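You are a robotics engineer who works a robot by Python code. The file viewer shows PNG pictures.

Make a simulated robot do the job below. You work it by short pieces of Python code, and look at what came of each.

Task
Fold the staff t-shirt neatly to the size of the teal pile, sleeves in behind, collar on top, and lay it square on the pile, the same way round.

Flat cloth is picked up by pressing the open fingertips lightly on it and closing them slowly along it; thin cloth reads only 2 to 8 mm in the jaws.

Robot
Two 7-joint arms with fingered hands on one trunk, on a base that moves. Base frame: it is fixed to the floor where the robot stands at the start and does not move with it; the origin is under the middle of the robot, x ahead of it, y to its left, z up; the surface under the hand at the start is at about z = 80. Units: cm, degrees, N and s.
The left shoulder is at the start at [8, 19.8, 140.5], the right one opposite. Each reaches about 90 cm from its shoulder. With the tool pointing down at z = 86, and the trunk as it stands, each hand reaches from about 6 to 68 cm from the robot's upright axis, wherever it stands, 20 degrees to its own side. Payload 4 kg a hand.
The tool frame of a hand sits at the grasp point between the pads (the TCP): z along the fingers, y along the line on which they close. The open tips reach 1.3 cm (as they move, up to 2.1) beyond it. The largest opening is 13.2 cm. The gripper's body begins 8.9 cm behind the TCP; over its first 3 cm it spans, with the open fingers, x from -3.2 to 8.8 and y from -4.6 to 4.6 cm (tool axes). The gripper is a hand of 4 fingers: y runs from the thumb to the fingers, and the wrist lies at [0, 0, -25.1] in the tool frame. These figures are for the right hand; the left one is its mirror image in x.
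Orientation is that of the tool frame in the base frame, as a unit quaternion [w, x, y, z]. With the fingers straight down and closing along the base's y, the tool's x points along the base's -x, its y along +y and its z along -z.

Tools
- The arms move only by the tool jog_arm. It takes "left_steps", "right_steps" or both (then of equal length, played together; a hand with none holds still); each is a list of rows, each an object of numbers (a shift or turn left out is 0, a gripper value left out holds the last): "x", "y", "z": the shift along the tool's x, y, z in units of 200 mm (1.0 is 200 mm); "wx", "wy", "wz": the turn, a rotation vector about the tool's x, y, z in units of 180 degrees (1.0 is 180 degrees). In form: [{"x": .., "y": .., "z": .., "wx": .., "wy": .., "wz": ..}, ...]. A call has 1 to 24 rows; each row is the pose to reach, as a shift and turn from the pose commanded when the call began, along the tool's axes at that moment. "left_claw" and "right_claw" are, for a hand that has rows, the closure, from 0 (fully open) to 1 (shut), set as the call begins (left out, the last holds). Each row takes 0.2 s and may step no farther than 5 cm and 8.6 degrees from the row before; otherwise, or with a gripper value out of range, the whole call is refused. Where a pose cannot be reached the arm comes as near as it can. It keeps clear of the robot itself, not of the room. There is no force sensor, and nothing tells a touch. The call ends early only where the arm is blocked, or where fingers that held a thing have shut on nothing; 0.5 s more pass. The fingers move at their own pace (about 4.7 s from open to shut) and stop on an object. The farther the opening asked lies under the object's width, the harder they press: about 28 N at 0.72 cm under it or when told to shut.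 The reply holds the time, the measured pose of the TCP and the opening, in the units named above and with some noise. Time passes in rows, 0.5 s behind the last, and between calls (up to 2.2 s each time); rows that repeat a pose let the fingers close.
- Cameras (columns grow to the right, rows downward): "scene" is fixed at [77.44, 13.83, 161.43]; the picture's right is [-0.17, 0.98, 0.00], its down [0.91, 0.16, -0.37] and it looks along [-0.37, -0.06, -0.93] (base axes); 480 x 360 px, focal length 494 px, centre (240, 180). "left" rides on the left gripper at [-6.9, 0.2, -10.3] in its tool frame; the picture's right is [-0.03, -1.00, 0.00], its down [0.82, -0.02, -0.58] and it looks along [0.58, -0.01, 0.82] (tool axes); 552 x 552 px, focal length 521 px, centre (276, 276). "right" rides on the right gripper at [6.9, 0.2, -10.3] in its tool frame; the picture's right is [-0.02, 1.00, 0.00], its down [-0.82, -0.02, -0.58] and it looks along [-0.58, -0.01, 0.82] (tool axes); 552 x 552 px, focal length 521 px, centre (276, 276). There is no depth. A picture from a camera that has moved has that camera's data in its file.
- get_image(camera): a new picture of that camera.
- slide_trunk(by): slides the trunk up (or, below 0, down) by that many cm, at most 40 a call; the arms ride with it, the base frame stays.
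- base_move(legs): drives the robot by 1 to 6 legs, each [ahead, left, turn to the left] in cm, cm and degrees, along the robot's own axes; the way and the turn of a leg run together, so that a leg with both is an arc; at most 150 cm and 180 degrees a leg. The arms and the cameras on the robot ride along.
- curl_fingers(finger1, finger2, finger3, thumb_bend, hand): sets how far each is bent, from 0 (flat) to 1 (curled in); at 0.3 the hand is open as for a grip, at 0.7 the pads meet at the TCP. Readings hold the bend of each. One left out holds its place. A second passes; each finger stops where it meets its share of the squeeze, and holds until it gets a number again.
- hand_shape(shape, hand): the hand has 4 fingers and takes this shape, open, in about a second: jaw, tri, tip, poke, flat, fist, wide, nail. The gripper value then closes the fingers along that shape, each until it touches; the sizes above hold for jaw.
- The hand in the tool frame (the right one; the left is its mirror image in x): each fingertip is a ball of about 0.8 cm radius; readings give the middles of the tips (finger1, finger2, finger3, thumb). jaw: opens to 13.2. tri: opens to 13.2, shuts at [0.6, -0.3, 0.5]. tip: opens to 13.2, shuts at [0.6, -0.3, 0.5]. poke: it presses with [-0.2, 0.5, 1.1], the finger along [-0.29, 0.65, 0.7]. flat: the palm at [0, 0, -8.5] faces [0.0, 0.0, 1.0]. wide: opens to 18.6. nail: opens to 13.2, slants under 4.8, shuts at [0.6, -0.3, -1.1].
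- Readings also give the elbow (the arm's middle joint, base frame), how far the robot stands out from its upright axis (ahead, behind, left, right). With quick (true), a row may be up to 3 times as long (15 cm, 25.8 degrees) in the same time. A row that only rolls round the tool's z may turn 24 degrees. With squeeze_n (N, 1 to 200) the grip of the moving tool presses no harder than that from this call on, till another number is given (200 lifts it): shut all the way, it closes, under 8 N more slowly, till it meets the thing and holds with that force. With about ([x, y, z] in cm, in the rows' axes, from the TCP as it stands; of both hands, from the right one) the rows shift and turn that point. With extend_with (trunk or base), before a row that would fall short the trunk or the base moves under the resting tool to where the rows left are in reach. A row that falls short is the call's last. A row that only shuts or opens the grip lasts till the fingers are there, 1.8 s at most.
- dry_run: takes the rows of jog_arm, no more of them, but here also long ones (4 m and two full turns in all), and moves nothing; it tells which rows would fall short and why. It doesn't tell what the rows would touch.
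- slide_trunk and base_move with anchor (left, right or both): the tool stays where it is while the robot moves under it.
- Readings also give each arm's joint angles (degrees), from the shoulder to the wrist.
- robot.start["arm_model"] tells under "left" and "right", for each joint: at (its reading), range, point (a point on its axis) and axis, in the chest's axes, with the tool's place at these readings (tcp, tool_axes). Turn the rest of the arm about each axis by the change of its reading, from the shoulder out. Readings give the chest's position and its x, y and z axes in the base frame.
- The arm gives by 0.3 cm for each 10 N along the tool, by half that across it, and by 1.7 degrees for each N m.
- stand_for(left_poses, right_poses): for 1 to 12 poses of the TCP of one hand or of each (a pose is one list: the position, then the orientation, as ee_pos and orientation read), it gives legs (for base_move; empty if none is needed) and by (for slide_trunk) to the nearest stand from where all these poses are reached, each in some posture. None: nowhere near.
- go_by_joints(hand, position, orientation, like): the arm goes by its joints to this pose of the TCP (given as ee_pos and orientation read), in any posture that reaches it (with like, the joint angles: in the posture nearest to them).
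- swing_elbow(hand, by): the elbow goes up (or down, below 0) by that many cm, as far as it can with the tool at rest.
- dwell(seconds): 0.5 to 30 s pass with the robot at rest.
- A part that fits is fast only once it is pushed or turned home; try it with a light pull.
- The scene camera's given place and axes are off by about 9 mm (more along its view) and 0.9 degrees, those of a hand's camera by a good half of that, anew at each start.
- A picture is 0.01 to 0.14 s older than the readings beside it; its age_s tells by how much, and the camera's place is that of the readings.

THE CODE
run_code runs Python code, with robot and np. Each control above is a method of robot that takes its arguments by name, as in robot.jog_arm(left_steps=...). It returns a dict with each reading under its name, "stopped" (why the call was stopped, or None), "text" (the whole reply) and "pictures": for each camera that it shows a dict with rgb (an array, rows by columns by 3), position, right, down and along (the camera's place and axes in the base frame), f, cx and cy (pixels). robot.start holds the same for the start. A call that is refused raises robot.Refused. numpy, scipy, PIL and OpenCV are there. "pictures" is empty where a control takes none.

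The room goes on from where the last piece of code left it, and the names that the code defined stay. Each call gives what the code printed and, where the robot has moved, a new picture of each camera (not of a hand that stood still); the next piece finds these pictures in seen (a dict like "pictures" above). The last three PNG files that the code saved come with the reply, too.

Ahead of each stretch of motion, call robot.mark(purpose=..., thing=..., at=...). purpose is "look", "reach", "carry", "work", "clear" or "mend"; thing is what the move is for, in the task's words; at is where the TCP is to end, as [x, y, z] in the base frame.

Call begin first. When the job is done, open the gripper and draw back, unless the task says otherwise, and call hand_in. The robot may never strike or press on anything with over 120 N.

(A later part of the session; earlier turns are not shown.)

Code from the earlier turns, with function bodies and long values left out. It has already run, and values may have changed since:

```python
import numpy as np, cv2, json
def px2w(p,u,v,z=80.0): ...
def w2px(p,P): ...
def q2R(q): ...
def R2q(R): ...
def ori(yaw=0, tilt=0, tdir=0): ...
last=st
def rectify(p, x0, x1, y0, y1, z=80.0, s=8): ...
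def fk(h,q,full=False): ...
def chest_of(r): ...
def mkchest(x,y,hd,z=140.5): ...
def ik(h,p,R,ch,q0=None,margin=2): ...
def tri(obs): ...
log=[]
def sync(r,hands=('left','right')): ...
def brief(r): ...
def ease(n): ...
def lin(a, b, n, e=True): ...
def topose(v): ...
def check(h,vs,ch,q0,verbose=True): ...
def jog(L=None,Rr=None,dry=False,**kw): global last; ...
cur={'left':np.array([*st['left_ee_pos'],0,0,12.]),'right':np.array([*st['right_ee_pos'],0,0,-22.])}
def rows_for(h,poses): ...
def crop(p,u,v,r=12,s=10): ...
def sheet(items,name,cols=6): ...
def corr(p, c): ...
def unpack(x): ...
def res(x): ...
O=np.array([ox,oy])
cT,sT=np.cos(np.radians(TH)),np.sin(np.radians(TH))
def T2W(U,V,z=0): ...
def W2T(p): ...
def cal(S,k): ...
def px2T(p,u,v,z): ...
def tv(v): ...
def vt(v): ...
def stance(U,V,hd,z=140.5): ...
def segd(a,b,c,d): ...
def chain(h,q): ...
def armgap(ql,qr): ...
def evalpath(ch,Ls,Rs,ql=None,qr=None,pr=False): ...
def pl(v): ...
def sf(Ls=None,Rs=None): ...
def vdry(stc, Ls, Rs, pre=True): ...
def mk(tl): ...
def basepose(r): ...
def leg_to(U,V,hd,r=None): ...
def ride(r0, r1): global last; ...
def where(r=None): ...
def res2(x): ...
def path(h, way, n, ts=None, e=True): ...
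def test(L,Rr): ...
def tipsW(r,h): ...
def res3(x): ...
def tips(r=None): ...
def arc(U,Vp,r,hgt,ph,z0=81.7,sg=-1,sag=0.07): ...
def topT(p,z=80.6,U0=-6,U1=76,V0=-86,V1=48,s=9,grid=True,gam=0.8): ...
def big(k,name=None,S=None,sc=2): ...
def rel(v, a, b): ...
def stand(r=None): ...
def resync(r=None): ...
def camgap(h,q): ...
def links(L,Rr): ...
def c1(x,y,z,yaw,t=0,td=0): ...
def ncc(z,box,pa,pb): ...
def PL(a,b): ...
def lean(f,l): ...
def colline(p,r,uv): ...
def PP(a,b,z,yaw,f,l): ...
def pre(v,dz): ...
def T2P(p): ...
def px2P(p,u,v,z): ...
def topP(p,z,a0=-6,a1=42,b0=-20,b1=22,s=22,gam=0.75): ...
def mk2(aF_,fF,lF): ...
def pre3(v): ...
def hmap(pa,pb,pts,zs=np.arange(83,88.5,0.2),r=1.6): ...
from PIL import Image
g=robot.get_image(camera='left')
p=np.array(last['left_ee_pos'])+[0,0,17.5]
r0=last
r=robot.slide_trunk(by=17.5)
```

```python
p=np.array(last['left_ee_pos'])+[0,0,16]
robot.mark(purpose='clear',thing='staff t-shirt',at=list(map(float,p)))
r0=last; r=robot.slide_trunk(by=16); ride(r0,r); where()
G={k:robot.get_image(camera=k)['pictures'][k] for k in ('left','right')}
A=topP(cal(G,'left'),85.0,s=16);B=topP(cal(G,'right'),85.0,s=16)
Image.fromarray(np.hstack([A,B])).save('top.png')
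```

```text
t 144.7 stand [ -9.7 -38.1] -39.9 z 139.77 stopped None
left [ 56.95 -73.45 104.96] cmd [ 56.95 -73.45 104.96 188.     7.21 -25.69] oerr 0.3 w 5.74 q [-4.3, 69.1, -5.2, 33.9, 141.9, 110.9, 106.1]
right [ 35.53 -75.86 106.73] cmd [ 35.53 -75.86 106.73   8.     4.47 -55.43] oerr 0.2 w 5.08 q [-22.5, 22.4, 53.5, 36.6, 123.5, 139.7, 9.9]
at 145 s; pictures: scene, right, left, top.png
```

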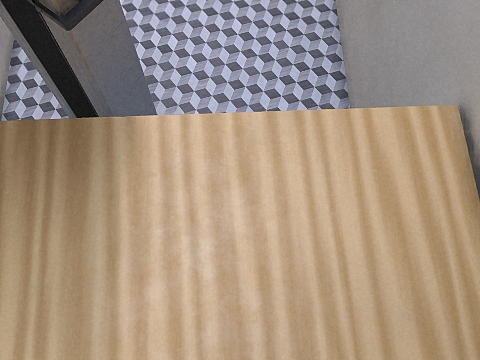

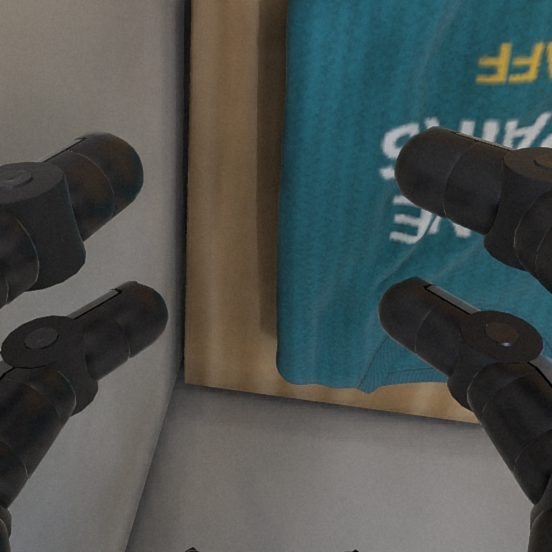

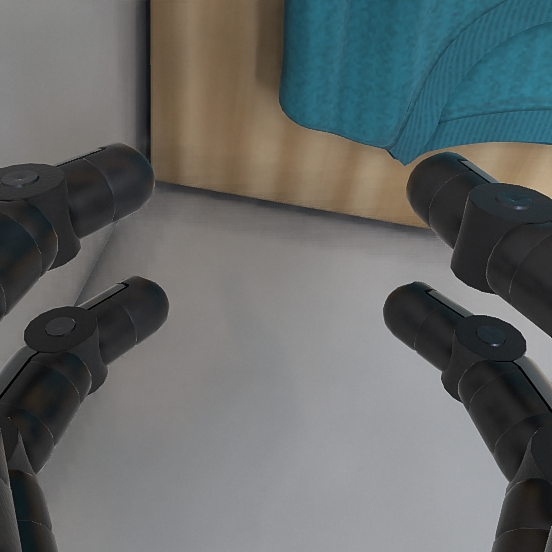

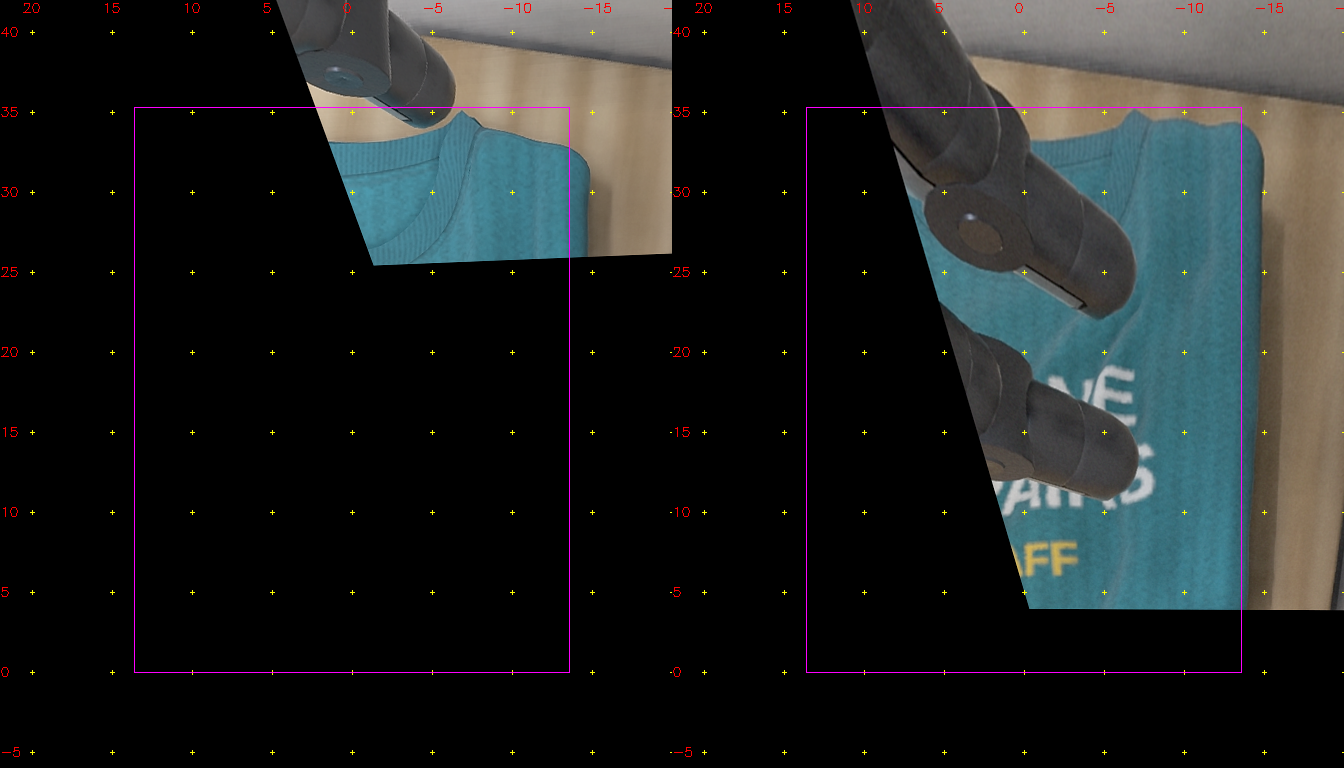

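```python
for (La,Ra) in [((0,14,107,180,-4,-12),(-5,-7,107,0,-4,0)),((2,12,108,180,-4,-12),(-6,-9,107,0,-4,-2)),((0,16,107,180,-4,-16),(-4,-5,107,0,-4,0)),((-2,14,107,180,0,-16),(-6,-7,105,0,0,0))]:
    Lp=path('left',[PP(*La)],14); Rp=path('right',[PP(*Ra)],14)
    print(La,Ra); test(Lp,Rp)
```

```text
(0, 14, 107, 180, -4, -12) (-5, -7, 107, 0, -4, 0)
left max step 3.43 1.1; right max step 1.06 0.6; ik 0.0 0.0 gap 15.5
every row is in reach
(2, 12, 108, 180, -4, -12) (-6, -9, 107, 0, -4, -2)
left max step 3.18 1.1; right max step 1.06 0.6; ik 0.0 0.0 gap 15.6
every row is in reach
(0, 16, 107, 180, -4, -16) (-4, -5, 107, 0, -4, 0)
left max step 3.56 1.4; right max step 1.09 0.6; ik 0.0 0.0 gap 15.5
every row is in reach
(-2, 14, 107, 180, 0, -16) (-6, -7, 105, 0, 0, 0)
left max step 3.55 1.2; right max step 1.15 0.4; ik 0.0 0.0 gap 15.6
every row is in reach
at 145 s; pictures: scene
```

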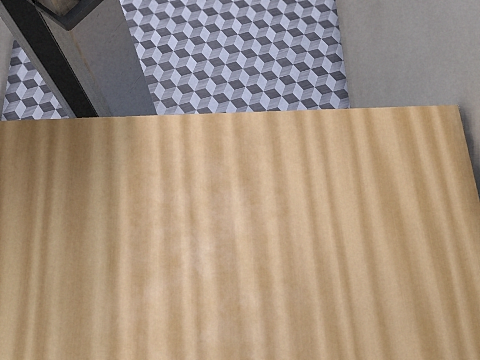

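```python
Lp=path('left',[PP(0,15,107,180,-4,-12)],15); Rp=path('right',[PP(-5,-6.5,107,0,-4,0)],15)
if test(Lp,Rp):
    robot.mark(purpose='clear',thing='staff t-shirt',at=list(map(float,Lp[-1][:3])))
    r=jog(Lp,Rp,left_claw=0.0,right_claw=0.0); where()
    G={k:robot.get_image(camera=k)['pictures'][k] for k in ('left','right')}
    A=topP(cal(G,'left'),85.0,s=16);B=topP(cal(G,'right'),85.0,s=16)
    Image.fromarray(np.hstack([A,B])).save('top.png')
```

```text
left max step 3.27 1.1; right max step 1.01 0.6; ik 0.0 0.0 gap 15.5
every row is in reach
t 148.9 stand [-10.  -37.9] -39.9 z 140.11 stopped None
left [ 26.25 -48.73 107.06] cmd [  26.41  -48.85  107.    188.     12.65 -100.43] oerr 0.2 w 13.18 q [0.0, -54.5, 80.9, 98.9, 117.2, 165.0, 69.4]
right [ 24.37 -70.71 107.12] cmd [  24.45  -70.83  107.      8.      4.   -172.  ] oerr 0.1 w 13.21 q [-23.9, -7.9, 87.2, 33.2, 110.2, 157.0, -2.8]
at 149 s; pictures: scene, right, left, top.png
```

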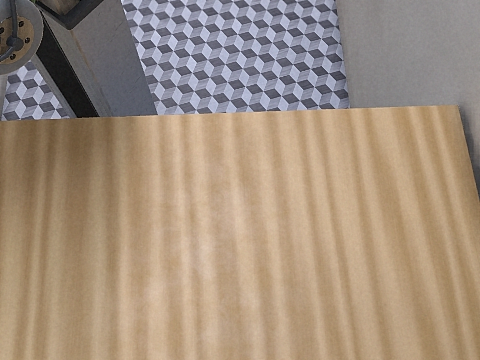

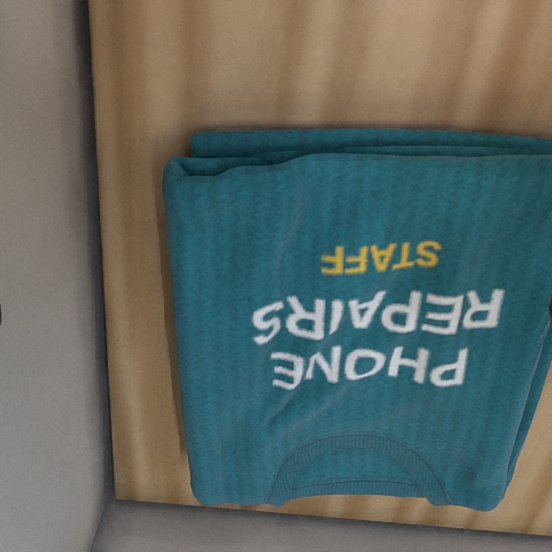

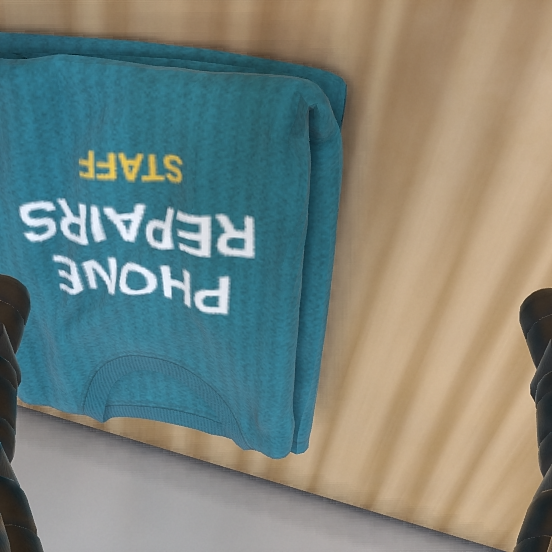

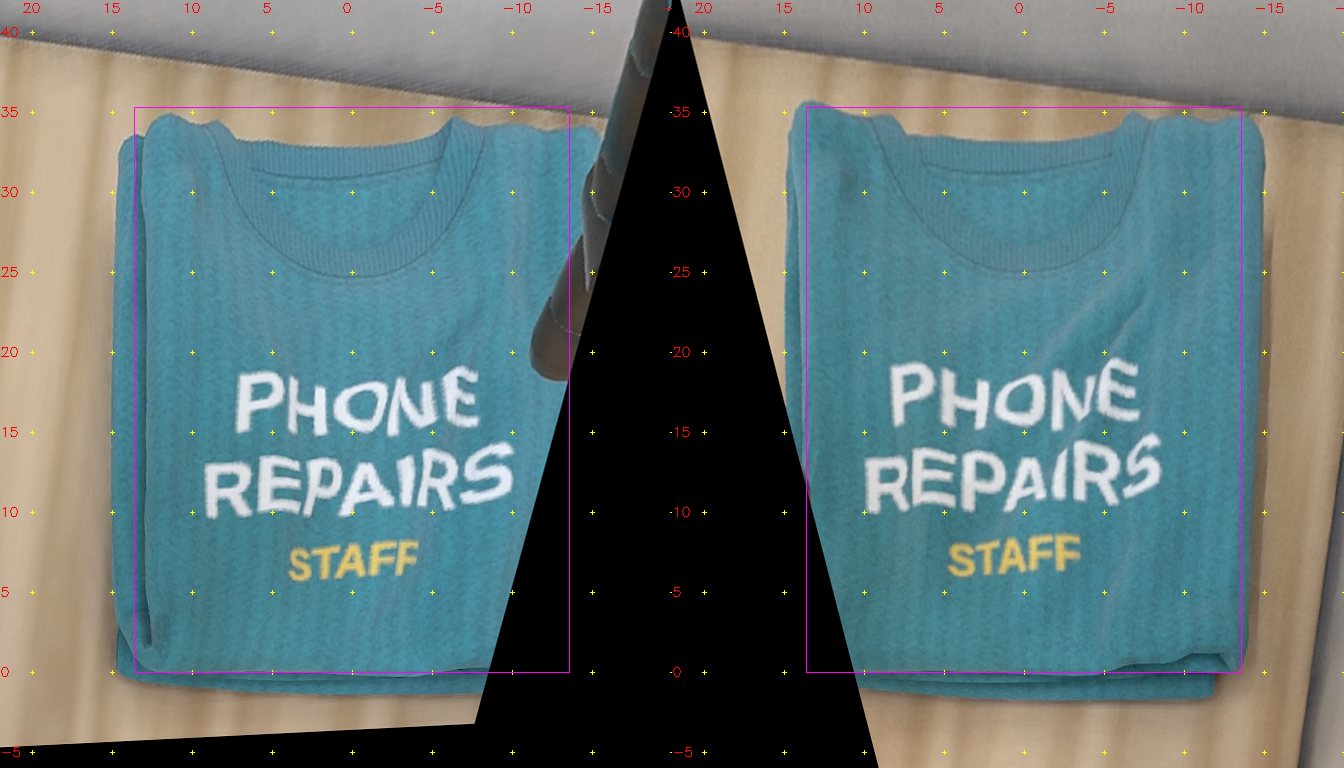

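```python
Gs=[{k:robot.get_image(camera=k)['pictures'][k] for k in ('left','right')} for _ in range(5)]
G={k:dict(Gs[0][k],rgb=np.mean([g[k]['rgb'] for g in Gs],0).astype(np.uint8)) for k in ('left','right')}
cl,cr=cal(G,'left'),cal(G,'right')
def warp(p,z,a0=-4,a1=38,b0=-18,b1=18,s=14):
    As=a1-(np.arange(int((a1-a0)*s))+.5)/s; Bs=b1-(np.arange(int((b1-b0)*s))+.5)/s; B,A_=np.meshgrid(Bs,As); Uu,Vv=PL(A_,B)
    W=np.stack([O[0]+cT*Uu-sT*Vv,O[1]+sT*Uu+cT*Vv,np.full_like(Uu,z)],-1)
    uv=w2px(p,W).astype(np.float32)
    g=cv2.cvtColor(np.ascontiguousarray(p['rgb']),cv2.COLOR_RGB2GRAY).astype(np.float32)
    return cv2.remap(g,uv[...,0]-0.5,uv[...,1]-0.5,cv2.INTER_CUBIC)
zs=np.arange(82,89,0.1); sc=[]
for z in zs:
    a=warp(cl,z); b=warp(cr,z)
    a=cv2.GaussianBlur(a,(0,0),1.0)-cv2.GaussianBlur(a,(0,0),5); b=cv2.GaussianBlur(b,(0,0),1.0)-cv2.GaussianBlur(b,(0,0),5)
    f=lambda x:cv2.GaussianBlur(x,(0,0),12)
    sc.append(f(a*b)/np.sqrt(f(a*a)*f(b*b)+1e-3))
sc=np.array(sc); Z=zs[sc.argmax(0)]; C=sc.max(0)
print('b   ',list(range(12,-13,-3)))
for a in range(33,0,-3):
    print(a,[f"{Z[int((38-a)*14),int((18-b)*14)]:.1f}" if C[int((38-a)*14),int((18-b)*14)]>0.45 else '  - ' for b in range(12,-13,-3)])
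for k in ('left','right'):
    im=cv2.resize(G[k]['rgb'][::-1,::-1],None,fx=2,fy=2,interpolation=cv2.INTER_CUBIC); im=(255*(im/255.)**0.75).astype(np.uint8)
    Image.fromarray(im).save(k+'_big.png')
```

```text
b    [12, 9, 6, 3, 0, -3, -6, -9, -12]
33 ['88.4', '88.1', '87.3', '87.3', '87.3', '87.3', '87.3', '86.7', '86.9']
30 ['  - ', '  - ', '87.1', '87.8', '86.6', '86.1', '88.6', '88.9', '  - ']
27 ['86.5', '  - ', '  - ', '87.9', '86.3', '  - ', '85.4', '  - ', '  - ']
24 ['86.6', '  - ', '  - ', '  - ', '  - ', '  - ', '  - ', '  - ', '  - ']
21 ['86.5', '  - ', '  - ', '  - ', '  - ', '  - ', '  - ', '  - ', '  - ']
18 ['86.4', '86.7', '  - ', '  - ', '86.4', '85.9', '  - ', '  - ', '  - ']
15 ['  - ', '86.4', '82.0', '86.0', '86.1', '85.7', '86.4', '82.0', '  - ']
12 ['  - ', '86.0', '86.5', '86.4', '85.8', '86.6', '85.9', '86.9', '  - ']
9 ['  - ', '85.9', '  - ', '86.1', '85.9', '87.9', '85.7', '87.1', '  - ']
6 ['83.6', '  - ', '  - ', '85.8', '86.0', '86.0', '  - ', '  - ', '  - ']
3 ['83.1', '  - ', '86.2', '85.8', '  - ', '85.0', '  - ', '  - ', '  - ']
at 149 s; pictures: left_big.png, right_big.png
```

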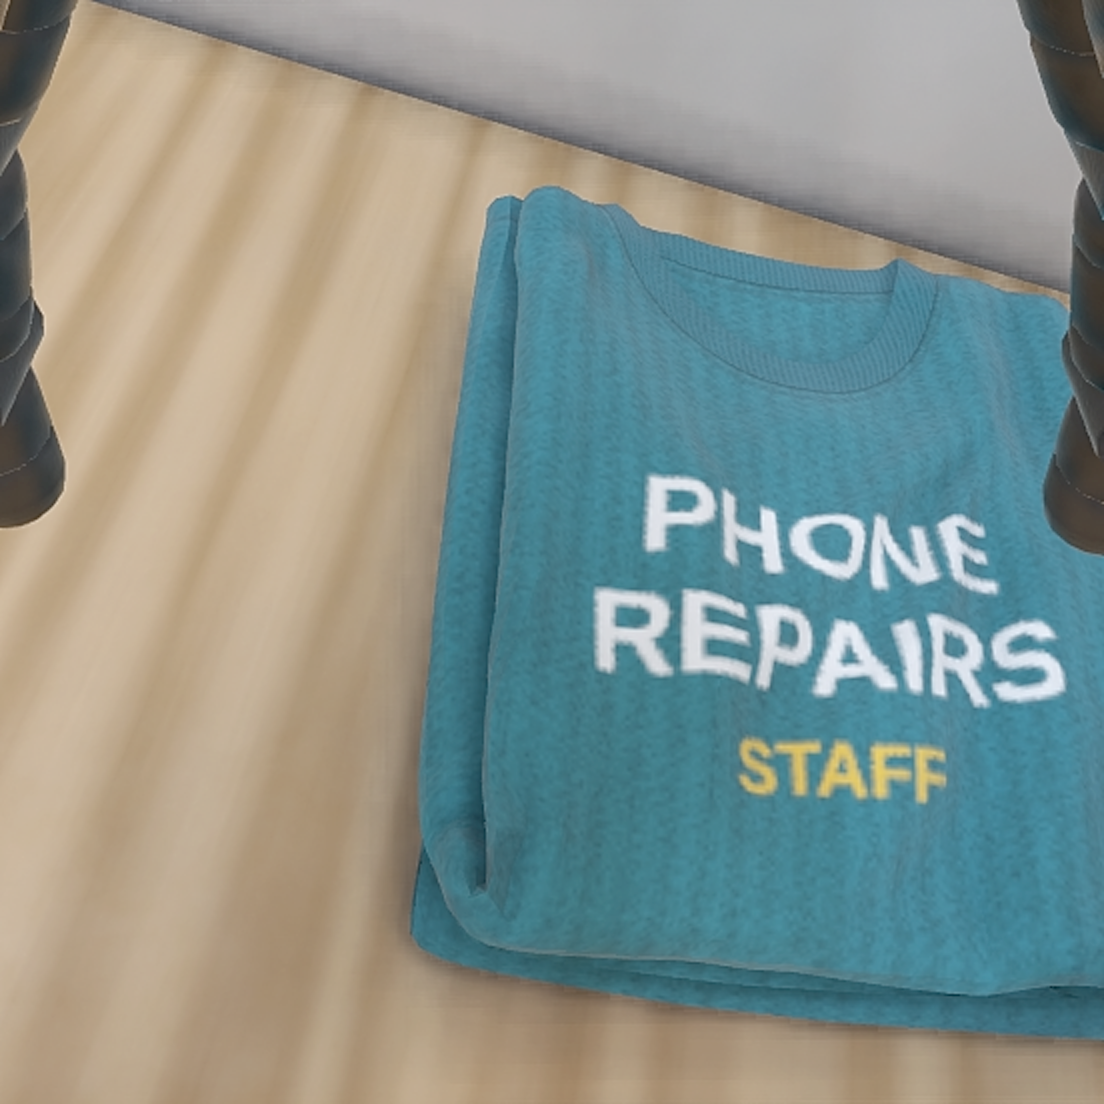

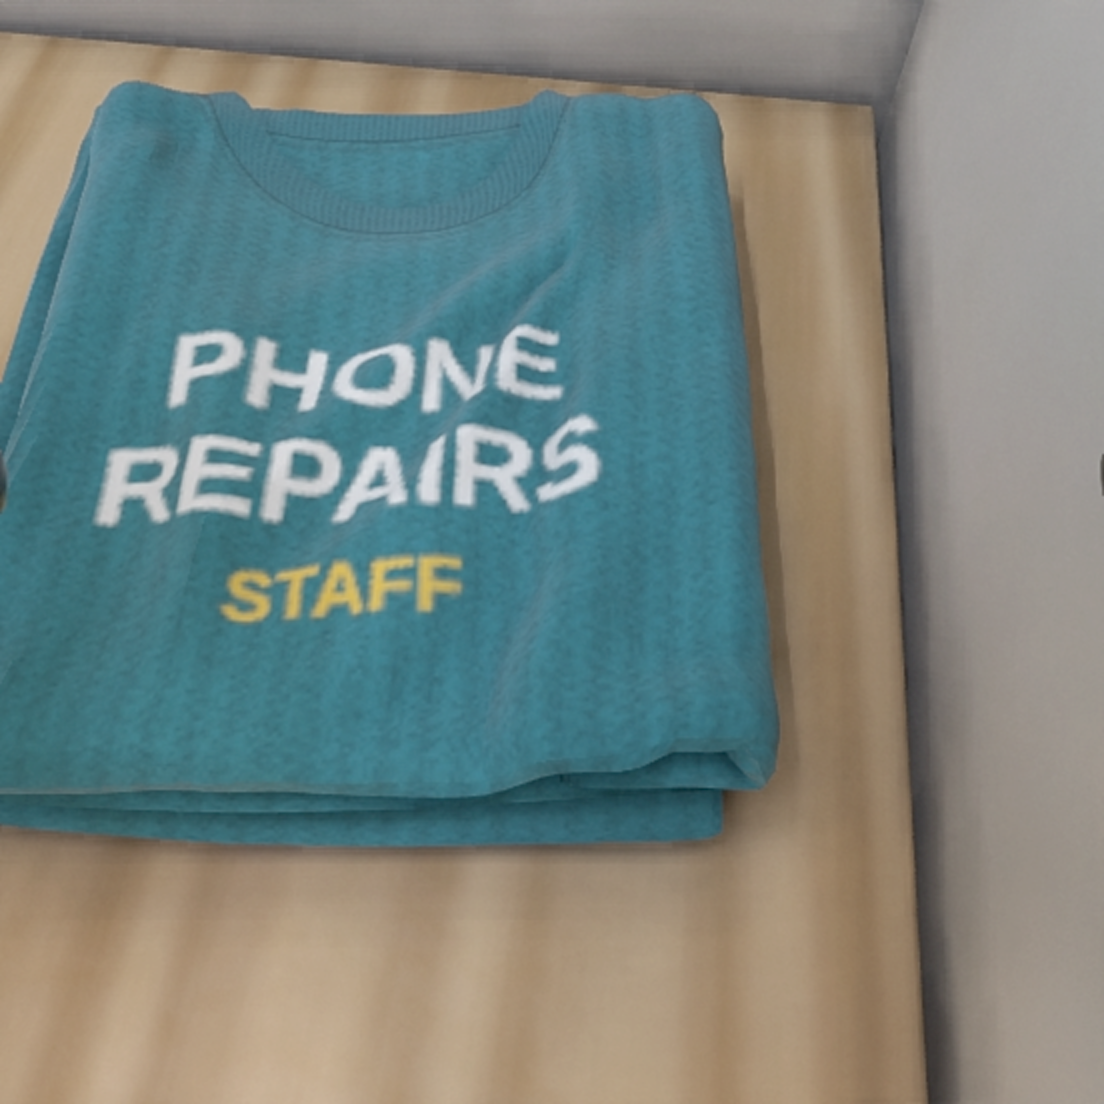

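```python
def pb(c,x,y,z): return np.round(px2P(c,552-x/2,552-y/2,z),1)
print('left, lower layer'); 
for p in [(487,215),(455,480),(425,700),(418,800),(430,870)]: print(p,pb(cl,*p,84.3))
print('left, top layer')
for p in [(520,215),(505,480),(485,750)]: print(p,pb(cl,*p,86.0))
print('pile lower near-left corner',pb(cl,412,930,81.2))
print('near edge')
for p in [(490,945),(700,965),(980,995)]: print(p,pb(cl,*p,85.0))
for p in [(200,793),(480,795),(765,788)]: print(p,pb(cr,*p,84.8))
print('right edge')
for p in [(722,130),(745,350),(765,600),(778,720)]: print(p,pb(cr,*p,85.3))
print('pile lower near-right corner',pb(cr,722,832,81.2))
print('far edge')
for p in [(130,82),(230,93),(400,115),(550,91),(690,95)]: print(p,pb(cr,*p,86.5))
print(last['left_gripper_width'],last['right_gripper_width'],last['left_ee_pos'],last['right_ee_pos'])
```

```text
left, lower layer
(487, 215) [32.8 14.5 84.3]
(455, 480) [17.4 14.7 84.3]
(425, 700) [ 8.  15.  84.3]
(418, 800) [ 4.5 14.8 84.3]
(430, 870) [ 2.3 14.2 84.3]
left, top layer
(520, 215) [31.2 13.2 86. ]
(505, 480) [16.5 13.  86. ]
(485, 750) [ 5.8 13.  86. ]
pile lower near-left corner [ 1.1 14.4 81.2]
near edge
(490, 945) [ 0.  12.3 85. ]
(700, 965) [-0.   5.6 85. ]
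(980, 995) [-0.3 -3.9 85. ]
(200, 793) [ 0.   4.5 84.8]
(480, 795) [-0.1 -4.3 84.8]
(765, 788) [  0.  -13.4  84.8]
right edge
(722, 130) [ 31.6 -15.   85.3]
(745, 350) [ 18.  -14.6  85.3]
(765, 600) [  6.5 -14.   85.3]
(778, 720) [  2.1 -13.9  85.3]
pile lower near-right corner [ -0.3 -12.5  81.2]
far edge
(130, 82) [33.5 12.6 86.5]
(230, 93) [32.7  7.9 86.5]
(400, 115) [31.1 -0.1 86.5]
(550, 91) [32.8 -6.9 86.5]
(690, 95) [ 32.5 -13.4  86.5]
13.18 13.21 [70.17, -39.36, 107.06] [73.03, -61.24, 107.12]
at 149 s; pictures: none, as the robot has not moved
```

Request:
hand_in()

```text
Handed in.
```

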